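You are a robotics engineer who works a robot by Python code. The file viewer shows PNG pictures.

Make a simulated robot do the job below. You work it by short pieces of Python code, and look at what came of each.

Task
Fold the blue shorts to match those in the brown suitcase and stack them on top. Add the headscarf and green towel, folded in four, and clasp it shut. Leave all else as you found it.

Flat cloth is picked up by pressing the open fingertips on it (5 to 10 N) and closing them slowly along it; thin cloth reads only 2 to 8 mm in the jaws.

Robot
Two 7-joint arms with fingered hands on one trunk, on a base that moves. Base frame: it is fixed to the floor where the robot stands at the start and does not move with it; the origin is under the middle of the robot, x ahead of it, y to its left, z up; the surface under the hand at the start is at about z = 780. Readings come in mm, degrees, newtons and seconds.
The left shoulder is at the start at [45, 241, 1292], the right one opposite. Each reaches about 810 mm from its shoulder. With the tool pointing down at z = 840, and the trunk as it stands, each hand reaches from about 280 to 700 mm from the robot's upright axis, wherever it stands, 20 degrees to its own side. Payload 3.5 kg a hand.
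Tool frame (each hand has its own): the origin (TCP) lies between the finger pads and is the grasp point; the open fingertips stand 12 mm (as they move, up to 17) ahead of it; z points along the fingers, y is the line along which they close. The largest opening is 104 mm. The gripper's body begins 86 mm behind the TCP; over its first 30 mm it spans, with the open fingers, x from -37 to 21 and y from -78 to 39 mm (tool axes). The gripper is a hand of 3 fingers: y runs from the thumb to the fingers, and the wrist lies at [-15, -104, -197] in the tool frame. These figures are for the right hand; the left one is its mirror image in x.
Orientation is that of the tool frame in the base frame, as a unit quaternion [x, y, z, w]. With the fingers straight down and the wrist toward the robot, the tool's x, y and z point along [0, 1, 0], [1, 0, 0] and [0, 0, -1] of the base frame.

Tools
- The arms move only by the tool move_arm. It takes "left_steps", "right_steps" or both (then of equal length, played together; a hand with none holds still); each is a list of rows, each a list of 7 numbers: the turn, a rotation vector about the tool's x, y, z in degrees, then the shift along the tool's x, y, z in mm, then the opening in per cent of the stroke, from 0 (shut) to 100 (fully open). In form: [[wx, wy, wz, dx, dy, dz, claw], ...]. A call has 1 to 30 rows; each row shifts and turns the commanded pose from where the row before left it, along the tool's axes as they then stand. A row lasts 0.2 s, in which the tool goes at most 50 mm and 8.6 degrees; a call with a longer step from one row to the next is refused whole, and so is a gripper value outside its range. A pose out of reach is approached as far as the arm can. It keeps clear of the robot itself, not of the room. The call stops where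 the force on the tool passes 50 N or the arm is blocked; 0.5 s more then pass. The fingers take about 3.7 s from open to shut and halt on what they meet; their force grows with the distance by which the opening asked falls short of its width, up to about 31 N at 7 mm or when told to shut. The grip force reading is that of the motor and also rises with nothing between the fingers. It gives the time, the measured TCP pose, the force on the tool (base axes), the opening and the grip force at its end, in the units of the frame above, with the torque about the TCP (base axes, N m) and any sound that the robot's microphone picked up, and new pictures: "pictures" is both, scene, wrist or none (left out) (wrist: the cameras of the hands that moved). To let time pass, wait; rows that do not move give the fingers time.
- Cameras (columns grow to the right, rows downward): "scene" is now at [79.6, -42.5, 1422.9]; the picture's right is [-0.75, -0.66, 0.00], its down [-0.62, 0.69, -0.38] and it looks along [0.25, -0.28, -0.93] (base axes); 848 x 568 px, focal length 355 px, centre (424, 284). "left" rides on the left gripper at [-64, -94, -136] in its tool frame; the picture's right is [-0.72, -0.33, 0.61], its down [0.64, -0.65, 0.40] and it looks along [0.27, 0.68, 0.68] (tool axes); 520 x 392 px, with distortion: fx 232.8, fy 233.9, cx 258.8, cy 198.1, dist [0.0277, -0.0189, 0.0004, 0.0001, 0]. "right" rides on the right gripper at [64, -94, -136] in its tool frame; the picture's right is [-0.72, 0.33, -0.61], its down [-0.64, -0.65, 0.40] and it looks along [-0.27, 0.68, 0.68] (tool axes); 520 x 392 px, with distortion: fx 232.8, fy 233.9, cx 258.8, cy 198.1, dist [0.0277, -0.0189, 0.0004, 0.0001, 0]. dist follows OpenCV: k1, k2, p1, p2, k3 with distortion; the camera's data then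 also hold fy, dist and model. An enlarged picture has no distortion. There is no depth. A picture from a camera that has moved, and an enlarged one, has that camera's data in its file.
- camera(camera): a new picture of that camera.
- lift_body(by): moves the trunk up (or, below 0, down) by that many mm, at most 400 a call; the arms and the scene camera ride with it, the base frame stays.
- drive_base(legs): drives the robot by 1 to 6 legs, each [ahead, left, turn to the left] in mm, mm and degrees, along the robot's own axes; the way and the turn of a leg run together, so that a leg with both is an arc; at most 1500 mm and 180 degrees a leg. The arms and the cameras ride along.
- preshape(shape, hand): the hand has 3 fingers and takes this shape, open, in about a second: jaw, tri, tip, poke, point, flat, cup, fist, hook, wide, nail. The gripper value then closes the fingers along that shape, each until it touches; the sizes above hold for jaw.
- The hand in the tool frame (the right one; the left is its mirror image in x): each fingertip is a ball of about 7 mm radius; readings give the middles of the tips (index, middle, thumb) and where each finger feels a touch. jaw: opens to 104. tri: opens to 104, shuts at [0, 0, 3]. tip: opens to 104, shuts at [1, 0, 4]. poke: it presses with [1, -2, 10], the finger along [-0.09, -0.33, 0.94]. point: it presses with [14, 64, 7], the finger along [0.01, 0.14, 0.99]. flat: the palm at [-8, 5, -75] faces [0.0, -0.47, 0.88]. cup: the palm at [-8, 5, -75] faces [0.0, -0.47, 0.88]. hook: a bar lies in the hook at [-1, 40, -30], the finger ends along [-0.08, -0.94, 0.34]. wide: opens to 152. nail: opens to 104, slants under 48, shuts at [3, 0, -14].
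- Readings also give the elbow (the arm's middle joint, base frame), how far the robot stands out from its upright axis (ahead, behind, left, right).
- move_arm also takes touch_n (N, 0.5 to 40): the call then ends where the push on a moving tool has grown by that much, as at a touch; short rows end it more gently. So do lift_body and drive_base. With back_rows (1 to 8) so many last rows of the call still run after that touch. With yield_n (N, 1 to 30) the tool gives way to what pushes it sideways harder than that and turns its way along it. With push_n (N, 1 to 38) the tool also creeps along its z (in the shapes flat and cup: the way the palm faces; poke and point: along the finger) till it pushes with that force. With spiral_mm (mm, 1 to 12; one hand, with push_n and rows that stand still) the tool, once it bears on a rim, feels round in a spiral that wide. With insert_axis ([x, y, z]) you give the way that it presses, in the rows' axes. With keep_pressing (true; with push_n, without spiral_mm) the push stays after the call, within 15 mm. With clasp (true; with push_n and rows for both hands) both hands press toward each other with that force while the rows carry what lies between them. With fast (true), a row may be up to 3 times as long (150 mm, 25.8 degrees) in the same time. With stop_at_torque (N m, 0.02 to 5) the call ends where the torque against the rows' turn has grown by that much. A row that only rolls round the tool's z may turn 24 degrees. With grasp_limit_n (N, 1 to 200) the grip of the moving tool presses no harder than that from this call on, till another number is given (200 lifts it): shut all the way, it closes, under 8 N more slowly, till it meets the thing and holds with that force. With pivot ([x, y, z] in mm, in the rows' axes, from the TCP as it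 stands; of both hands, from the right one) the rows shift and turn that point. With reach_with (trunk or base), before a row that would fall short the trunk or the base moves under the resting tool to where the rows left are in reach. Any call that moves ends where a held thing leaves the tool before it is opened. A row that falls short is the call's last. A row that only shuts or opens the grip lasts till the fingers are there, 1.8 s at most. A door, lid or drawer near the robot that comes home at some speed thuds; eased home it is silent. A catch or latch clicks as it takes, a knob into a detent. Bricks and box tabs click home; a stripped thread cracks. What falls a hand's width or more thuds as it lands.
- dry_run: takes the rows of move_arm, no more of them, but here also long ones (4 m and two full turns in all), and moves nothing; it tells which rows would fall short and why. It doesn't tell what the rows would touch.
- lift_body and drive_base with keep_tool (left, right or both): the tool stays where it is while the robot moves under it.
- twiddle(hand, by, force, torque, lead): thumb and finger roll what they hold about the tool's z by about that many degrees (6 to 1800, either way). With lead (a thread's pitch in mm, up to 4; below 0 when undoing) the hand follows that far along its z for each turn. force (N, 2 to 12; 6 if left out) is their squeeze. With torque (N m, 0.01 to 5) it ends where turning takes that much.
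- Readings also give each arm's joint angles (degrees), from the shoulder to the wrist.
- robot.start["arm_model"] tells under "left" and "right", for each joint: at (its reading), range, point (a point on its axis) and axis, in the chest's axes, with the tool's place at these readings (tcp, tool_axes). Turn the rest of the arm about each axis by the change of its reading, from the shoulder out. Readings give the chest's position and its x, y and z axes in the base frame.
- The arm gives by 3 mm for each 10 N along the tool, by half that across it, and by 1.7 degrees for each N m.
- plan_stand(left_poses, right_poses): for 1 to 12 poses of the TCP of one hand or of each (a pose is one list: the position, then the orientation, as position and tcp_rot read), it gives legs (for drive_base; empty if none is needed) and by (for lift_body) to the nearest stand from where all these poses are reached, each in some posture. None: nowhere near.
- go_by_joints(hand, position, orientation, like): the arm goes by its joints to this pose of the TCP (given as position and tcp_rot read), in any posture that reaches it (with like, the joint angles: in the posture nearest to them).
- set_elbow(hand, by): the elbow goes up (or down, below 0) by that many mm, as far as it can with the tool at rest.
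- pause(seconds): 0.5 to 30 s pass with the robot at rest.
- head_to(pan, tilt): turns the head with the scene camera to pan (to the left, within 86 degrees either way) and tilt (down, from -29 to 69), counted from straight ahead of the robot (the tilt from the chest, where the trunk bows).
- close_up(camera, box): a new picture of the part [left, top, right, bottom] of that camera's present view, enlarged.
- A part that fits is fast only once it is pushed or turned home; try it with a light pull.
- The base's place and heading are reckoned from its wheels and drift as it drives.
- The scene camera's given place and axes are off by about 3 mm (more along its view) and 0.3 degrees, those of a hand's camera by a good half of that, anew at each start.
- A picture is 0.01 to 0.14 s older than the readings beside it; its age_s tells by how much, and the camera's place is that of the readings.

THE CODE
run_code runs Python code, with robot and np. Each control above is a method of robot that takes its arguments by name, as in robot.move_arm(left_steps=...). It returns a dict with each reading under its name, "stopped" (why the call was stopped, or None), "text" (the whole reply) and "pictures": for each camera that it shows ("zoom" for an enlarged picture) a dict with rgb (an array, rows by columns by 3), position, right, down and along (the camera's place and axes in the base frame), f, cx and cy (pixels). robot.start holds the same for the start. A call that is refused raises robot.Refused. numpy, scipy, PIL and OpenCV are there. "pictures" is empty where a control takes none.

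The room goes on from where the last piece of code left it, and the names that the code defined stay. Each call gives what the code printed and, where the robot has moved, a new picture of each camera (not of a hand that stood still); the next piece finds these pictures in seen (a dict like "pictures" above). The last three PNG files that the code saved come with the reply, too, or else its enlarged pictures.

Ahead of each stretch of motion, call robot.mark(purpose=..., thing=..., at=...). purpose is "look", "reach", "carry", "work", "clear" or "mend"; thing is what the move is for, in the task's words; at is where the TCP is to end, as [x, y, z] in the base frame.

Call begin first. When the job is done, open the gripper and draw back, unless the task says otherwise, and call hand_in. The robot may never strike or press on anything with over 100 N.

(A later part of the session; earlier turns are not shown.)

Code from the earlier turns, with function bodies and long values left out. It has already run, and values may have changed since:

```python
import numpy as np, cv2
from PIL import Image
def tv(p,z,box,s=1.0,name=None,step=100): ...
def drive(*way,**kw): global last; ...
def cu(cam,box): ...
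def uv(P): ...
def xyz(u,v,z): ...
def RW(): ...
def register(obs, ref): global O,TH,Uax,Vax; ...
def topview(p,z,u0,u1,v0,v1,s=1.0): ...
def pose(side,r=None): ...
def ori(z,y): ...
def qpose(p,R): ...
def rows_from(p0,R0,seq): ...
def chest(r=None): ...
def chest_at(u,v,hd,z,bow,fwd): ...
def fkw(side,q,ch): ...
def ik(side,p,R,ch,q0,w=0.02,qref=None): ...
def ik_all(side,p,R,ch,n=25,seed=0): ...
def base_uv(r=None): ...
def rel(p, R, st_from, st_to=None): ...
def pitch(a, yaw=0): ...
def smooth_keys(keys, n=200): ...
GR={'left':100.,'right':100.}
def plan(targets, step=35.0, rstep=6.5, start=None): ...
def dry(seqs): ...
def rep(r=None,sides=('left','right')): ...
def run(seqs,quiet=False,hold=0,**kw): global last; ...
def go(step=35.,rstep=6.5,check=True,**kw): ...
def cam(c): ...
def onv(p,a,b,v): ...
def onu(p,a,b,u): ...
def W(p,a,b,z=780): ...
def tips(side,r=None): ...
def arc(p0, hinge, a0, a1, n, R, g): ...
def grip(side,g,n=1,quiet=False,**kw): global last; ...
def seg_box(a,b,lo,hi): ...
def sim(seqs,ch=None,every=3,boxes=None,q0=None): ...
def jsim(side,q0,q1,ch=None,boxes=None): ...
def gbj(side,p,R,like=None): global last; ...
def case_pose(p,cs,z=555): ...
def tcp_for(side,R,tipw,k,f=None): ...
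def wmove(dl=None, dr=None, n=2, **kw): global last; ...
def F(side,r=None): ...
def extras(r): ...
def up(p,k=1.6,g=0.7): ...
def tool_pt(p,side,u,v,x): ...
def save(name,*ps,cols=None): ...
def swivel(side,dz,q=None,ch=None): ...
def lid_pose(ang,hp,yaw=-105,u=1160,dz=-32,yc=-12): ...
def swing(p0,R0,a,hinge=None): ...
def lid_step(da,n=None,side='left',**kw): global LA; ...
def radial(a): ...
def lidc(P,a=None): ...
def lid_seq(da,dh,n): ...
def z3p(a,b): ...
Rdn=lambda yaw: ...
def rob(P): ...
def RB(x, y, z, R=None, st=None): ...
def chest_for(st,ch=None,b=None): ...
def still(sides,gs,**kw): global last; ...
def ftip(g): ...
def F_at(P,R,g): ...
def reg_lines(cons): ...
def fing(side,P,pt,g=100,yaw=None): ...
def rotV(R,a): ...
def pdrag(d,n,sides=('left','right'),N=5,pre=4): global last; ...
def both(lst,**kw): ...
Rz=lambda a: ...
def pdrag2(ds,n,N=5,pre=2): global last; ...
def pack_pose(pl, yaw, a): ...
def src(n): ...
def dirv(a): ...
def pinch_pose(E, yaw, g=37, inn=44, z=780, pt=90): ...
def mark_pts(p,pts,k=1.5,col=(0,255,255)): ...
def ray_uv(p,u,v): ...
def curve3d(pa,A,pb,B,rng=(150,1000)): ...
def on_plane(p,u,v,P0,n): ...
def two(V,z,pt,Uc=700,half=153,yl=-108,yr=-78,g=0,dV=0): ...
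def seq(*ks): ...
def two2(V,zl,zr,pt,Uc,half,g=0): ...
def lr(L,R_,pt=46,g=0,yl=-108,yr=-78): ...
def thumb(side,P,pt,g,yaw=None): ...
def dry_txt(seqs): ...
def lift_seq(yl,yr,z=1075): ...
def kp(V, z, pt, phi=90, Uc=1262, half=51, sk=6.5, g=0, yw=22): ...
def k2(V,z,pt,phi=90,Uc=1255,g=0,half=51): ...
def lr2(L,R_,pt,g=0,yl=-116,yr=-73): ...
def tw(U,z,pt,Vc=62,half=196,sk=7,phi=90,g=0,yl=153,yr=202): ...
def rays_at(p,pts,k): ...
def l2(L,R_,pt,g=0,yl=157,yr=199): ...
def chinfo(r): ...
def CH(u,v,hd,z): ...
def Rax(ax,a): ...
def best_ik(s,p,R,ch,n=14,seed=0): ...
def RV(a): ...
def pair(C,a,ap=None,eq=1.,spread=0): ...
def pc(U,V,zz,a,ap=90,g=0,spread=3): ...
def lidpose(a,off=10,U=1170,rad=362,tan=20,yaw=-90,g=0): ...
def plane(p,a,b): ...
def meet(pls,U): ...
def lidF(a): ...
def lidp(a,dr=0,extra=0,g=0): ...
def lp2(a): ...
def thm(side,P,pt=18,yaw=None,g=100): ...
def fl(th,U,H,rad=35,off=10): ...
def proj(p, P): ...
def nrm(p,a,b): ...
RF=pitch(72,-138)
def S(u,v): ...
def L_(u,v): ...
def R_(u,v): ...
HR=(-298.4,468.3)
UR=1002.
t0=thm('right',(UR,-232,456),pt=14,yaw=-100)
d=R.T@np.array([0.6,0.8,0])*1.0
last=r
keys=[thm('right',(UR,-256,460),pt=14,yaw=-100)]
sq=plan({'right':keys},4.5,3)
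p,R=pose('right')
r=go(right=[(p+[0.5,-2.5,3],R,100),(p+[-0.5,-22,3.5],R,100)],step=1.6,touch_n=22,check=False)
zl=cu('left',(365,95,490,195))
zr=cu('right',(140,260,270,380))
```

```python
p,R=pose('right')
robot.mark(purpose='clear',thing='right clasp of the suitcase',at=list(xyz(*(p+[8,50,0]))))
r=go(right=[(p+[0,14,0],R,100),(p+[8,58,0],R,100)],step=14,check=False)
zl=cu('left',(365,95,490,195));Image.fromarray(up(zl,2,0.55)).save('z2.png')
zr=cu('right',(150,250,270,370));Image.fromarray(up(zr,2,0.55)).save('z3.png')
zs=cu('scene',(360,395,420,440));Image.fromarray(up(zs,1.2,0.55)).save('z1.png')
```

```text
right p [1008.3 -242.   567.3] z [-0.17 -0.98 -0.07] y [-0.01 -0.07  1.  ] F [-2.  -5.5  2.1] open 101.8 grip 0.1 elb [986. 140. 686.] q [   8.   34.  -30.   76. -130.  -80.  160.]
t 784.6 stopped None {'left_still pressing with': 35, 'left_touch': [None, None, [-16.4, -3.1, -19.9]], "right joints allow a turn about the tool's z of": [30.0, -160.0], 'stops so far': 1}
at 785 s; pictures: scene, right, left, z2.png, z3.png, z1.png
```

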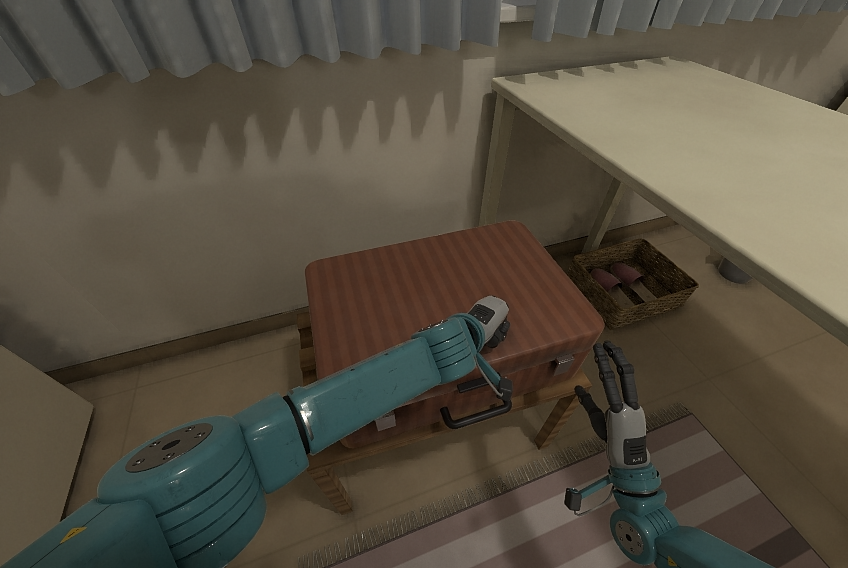

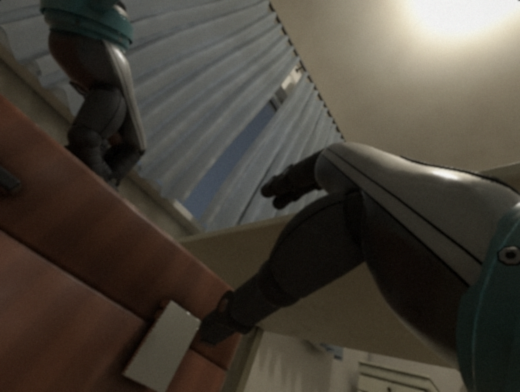

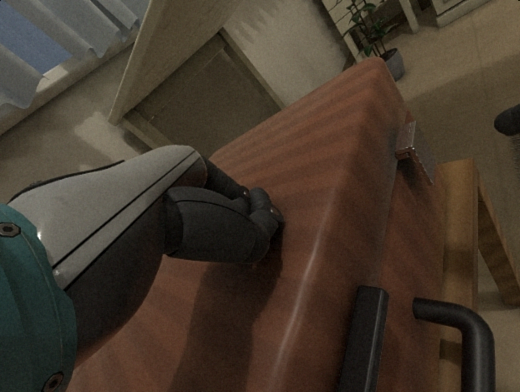

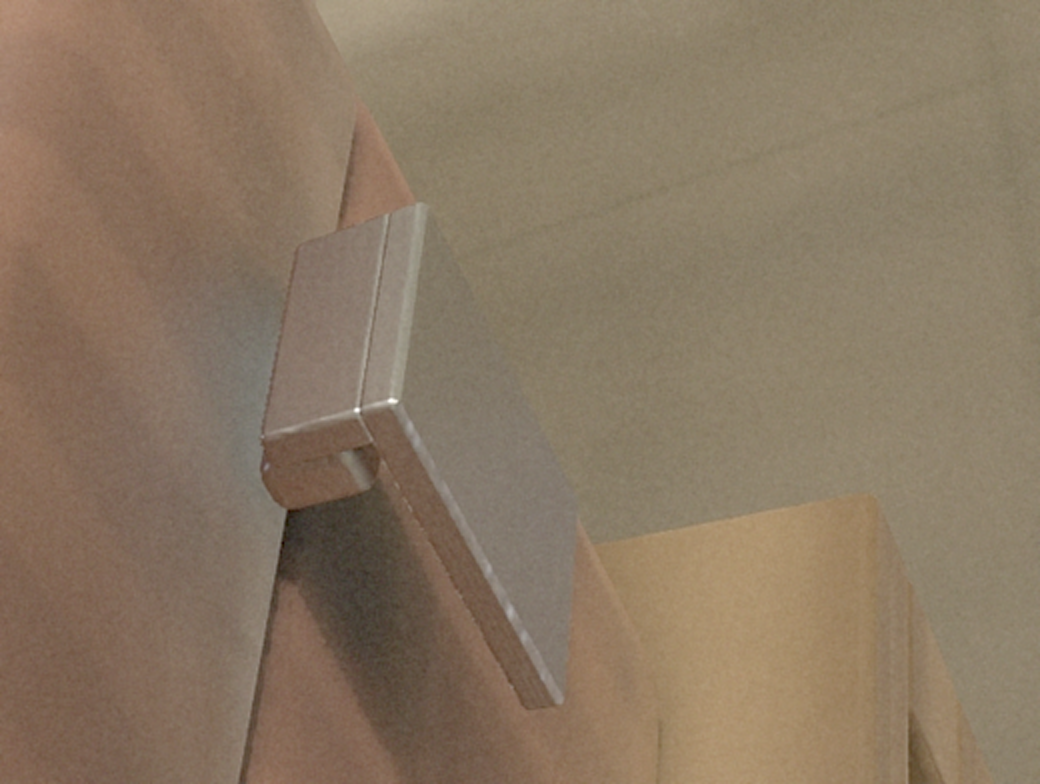

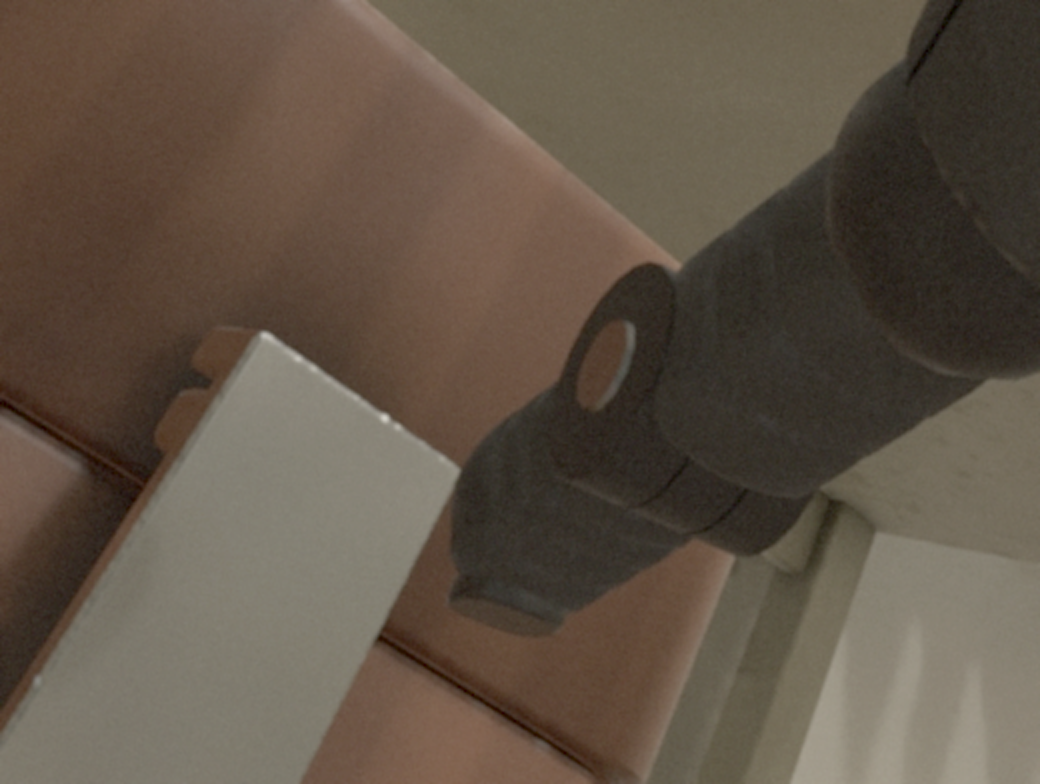

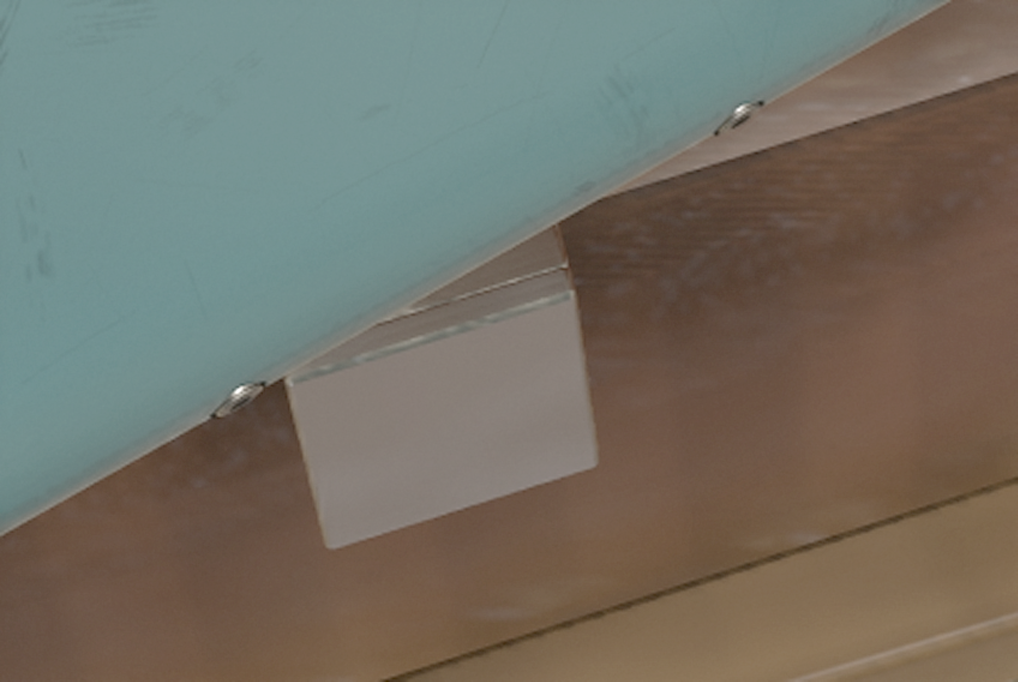

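```python
def tilt(n,h=np.array([1,0.,0])):
    dd=np.cross(n,h);dd/=np.linalg.norm(dd);dd*=np.sign(dd[2]);return round(np.degrees(np.arctan2(dd[1],dd[2])),2)
print('right flap (left cam)',tilt(nrm(zl,(398/2,402/2),(564/2,703/2))),'(right cam)',tilt(nrm(zr,(262/2,333/2),(1/2,735/2))),tilt(nrm(zr,(460/2,470/2),(302/2,782/2))))
Z=np.array([0,0,1.])
for a,b in(((288,383),(328,549)),((573,292),(598,464))):
    t=on_plane(zs,a[0]/1.2,a[1]/1.2,(0,0,515.6),Z);b_=on_plane(zs,b[0]/1.2,b[1]/1.2,(0,0,470),Z);print(t,b_,'left flap tilt',np.degrees(np.arctan2(t[1]-b_[1],45.6)))
zs2=cu('scene',(540,345,600,390));Image.fromarray(up(zs2,1.2,0.55)).save('z1.png')
```

```text
right flap (left cam) -0.18 (right cam) 1.94 -1.02
[1357.8 -294.6  515.6] [1357.8 -294.2  470. ] left flap tilt -0.5368861462583324
[1326.  -294.9  515.6] [1326.  -294.1  470. ] left flap tilt -0.9843263027795921
at 785 s; pictures: z1.png
```

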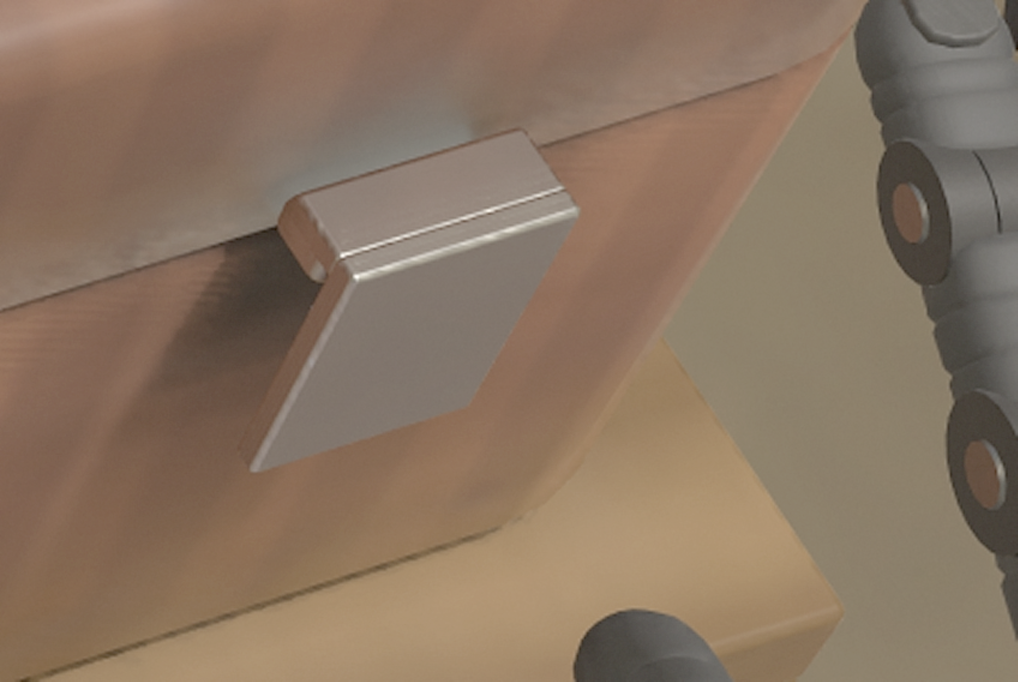

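```python
pl,Rl=pose('left');pr,Rr=pose('right')
keysL=[(pl+[8,8,60],Rl,0),((1300,-280,670),pitch(62,-125),0),((1480,-220,680),pitch(50,-108),0)]
keysR=[(pr+[5,15,0],Rr,100),((1040,-190,570),pitch(10,-100),100),((1075,-165,570),pitch(14,-100),100)]
sq=plan({'left':keysL,'right':keysR},35,6.5);sim(sq,every=0)
robot.mark(purpose='clear',thing='suitcase',at=list(xyz(1480,-220,680)))
if dry(sq):
    r=run(sq)
    r=robot.preshape(shape='jaw',hand='left');last=r;GR['left']=100;rep(r)
```

```text
left min clear 382 max err 31.6 min margin 1 q end [  5.  38. -47. 143. -60. -50.  67.] elbow [1794.  102.  696.]
right min clear 137 max err 0.0 min margin 12 q end [ -10.   35.  -31.   97. -128.  -76.  146.] elbow [988. 214. 716.]
DRY: left hand would fall short: row 12, 13 (row 12: joint 4 at its end (1 is at the shoulder); short by 34.0 mm and 4.0 degrees; the last pose is in reach with the trunk moved by 50.0 mm; with reach_with the robot looks for a place from which the rows are in reach)
at 785 s; pictures: scene
```

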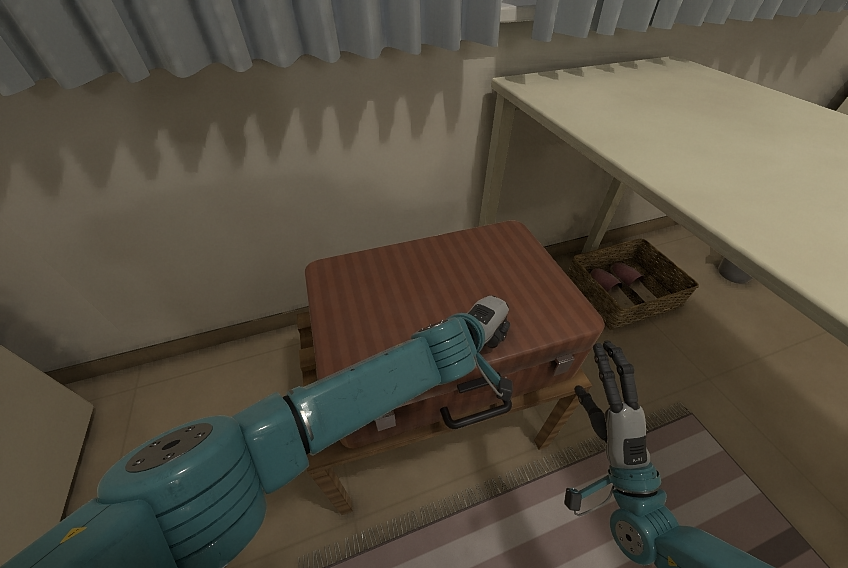

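```python
keysL=[(pl+[10,8,60],Rl,0),((1260,-300,640),pitch(58,-126),0),((1400,-270,640),pitch(42,-110),0)]
sq=plan({'left':keysL,'right':keysR},35,6.5);sim(sq,every=0)
robot.mark(purpose='clear',thing='suitcase',at=list(xyz(1400,-270,790)))
if dry(sq):
    r=run(sq)
    r=robot.preshape(shape='jaw',hand='left');last=r;GR['left']=100
    r=robot.lift_body(by=150);last=r;rep(r)
```

```text
left min clear 383 max err 0.0 min margin 13 q end [ 47.  36. -85. 129. -58. -72.  84.] elbow [1768.  -66.  699.]
right min clear 137 max err 0.0 min margin 12 q end [ -10.   35.  -31.   97. -128.  -76.  146.] elbow [988. 214. 716.]
DRY: every row is in reach
left p [1398.4 -265.2  626.6] z [-0.23 -0.71 -0.67] y [-0.25 -0.62  0.74] F [2.1 1.  0.1] open 96.0 grip 0.1 elb [1763.  -77.  701.] q [ 50.  35. -90. 127. -59. -75.  85.]
right p [1074.5 -164.8  570. ] z [-0.17 -0.96 -0.24] y [-0.04 -0.24  0.97] F [-1.8 -4.4  1.1] open 101.8 grip 0.0 elb [984. 212. 716.] q [ -10.   36.  -31.   98. -128.  -76.  145.]
t 787.9 stopped None {"left joints allow a turn about the tool's z of": [300.0, -110.0], "right joints allow a turn about the tool's z of": [60.0, -160.0], 'stops so far': 1}
left p [1398.2 -264.8  774.7] z [-0.23 -0.7  -0.67] y [-0.25 -0.62  0.74] F [2.3 1.5 0.4] open 94.8 grip 0.0 elb [1703.  106.  800.] q [  9.  19. -45. 119. -54. -38.  60.]
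right p [1074.8 -165.5  719.3] z [-0.17 -0.96 -0.24] y [-0.05 -0.24  0.97] F [-1.2 -4.2  2. ] open 101.8 grip 0.0 elb [966. 208. 856.] q [  -4.   41.  -45.   94. -115.  -78.  140.]
t 791.3 stopped None {'stops so far': 1}
at 791 s; pictures: scene, right, left
```

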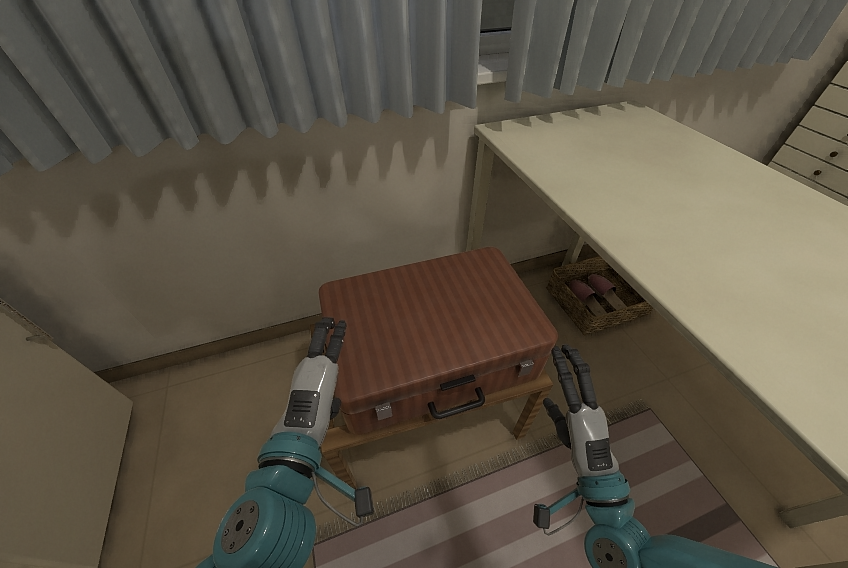

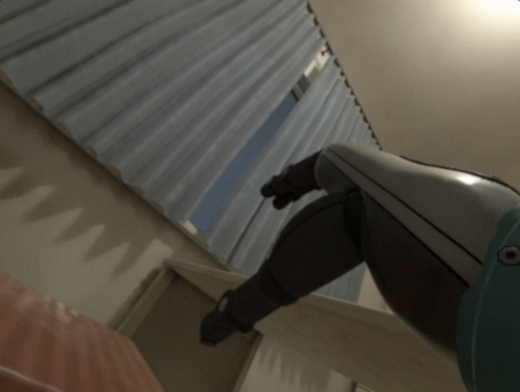

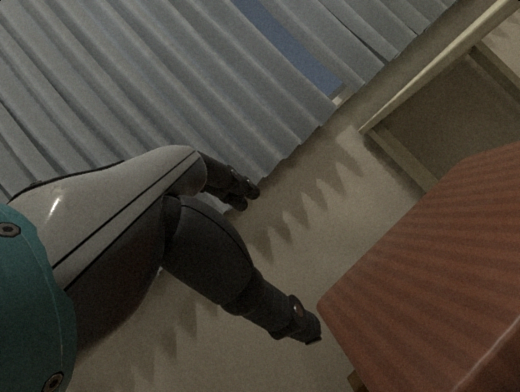

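```python
za=cu('scene',(300,235,580,450));Image.fromarray(up(za,1.3,0.6)).save('z1.png')
zb=cu('scene',(355,390,415,430));zc=cu('scene',(498,348,558,388))
Image.fromarray(np.hstack([up(zb,0.8,0.55),up(zc,0.8,0.55)])).save('z2.png')
s=cam('scene')
im=tv(s,390,(850,1550,-720,-180),1.4,name='z3.png') if False else None
for n,(u,v),z in(('rack FR corner',(553,384),390),):
    print(n,on_plane(s,u,v,(0,0,z),Z))
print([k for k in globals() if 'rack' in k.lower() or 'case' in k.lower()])
```

```text
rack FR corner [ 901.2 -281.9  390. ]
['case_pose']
at 795 s; pictures: z1.png, z2.png
```

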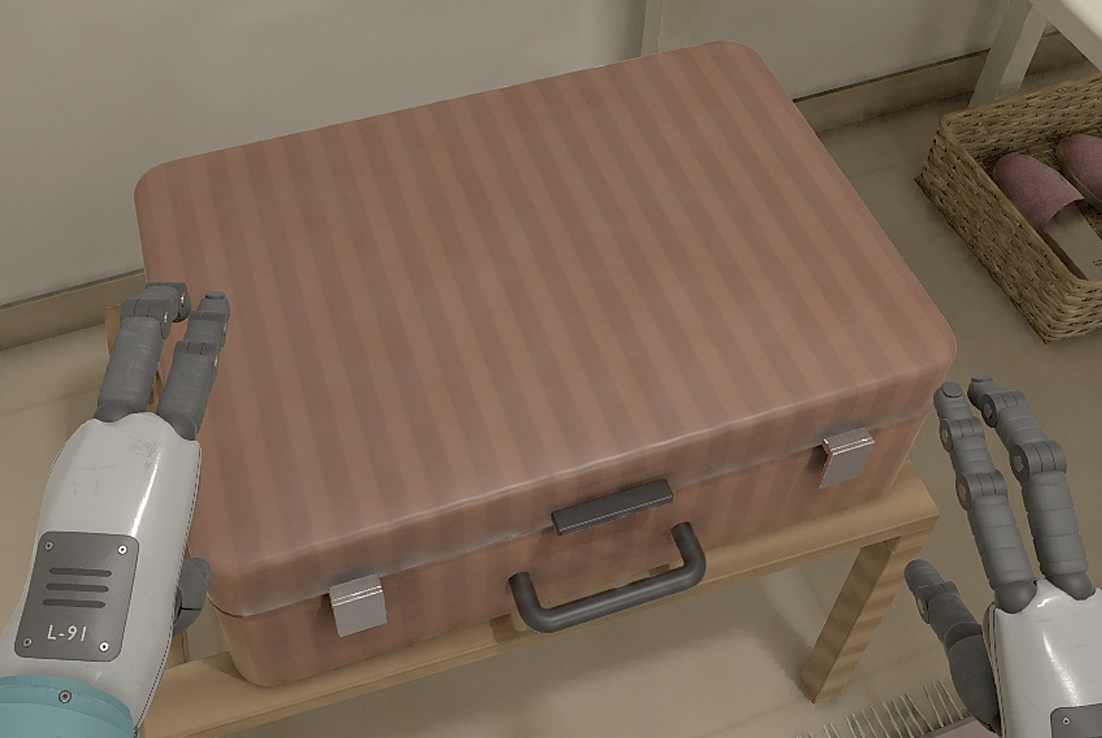

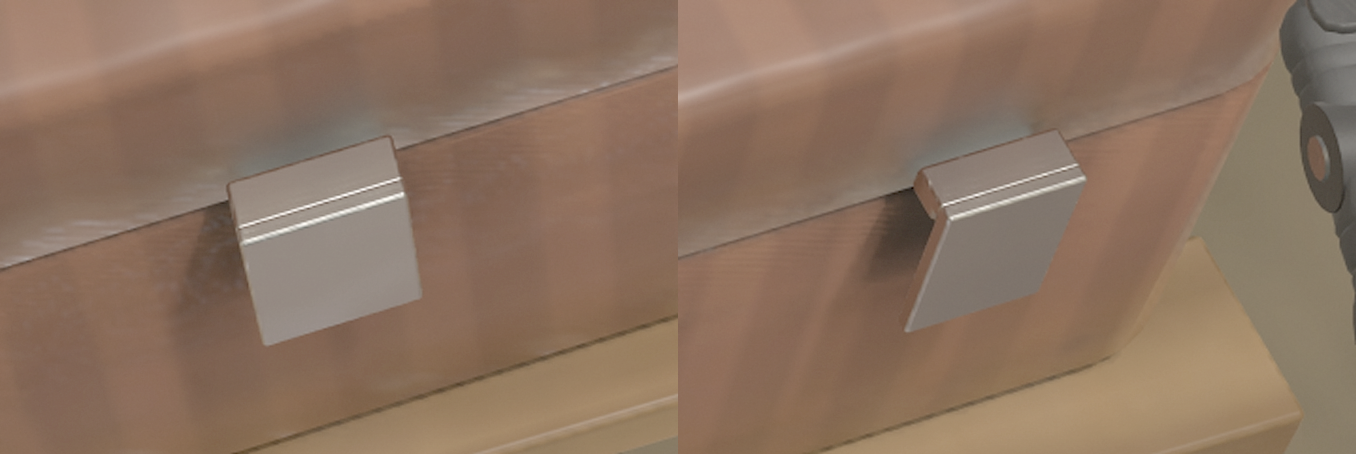

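Request:
hand_in()

```text
Handed in.
```

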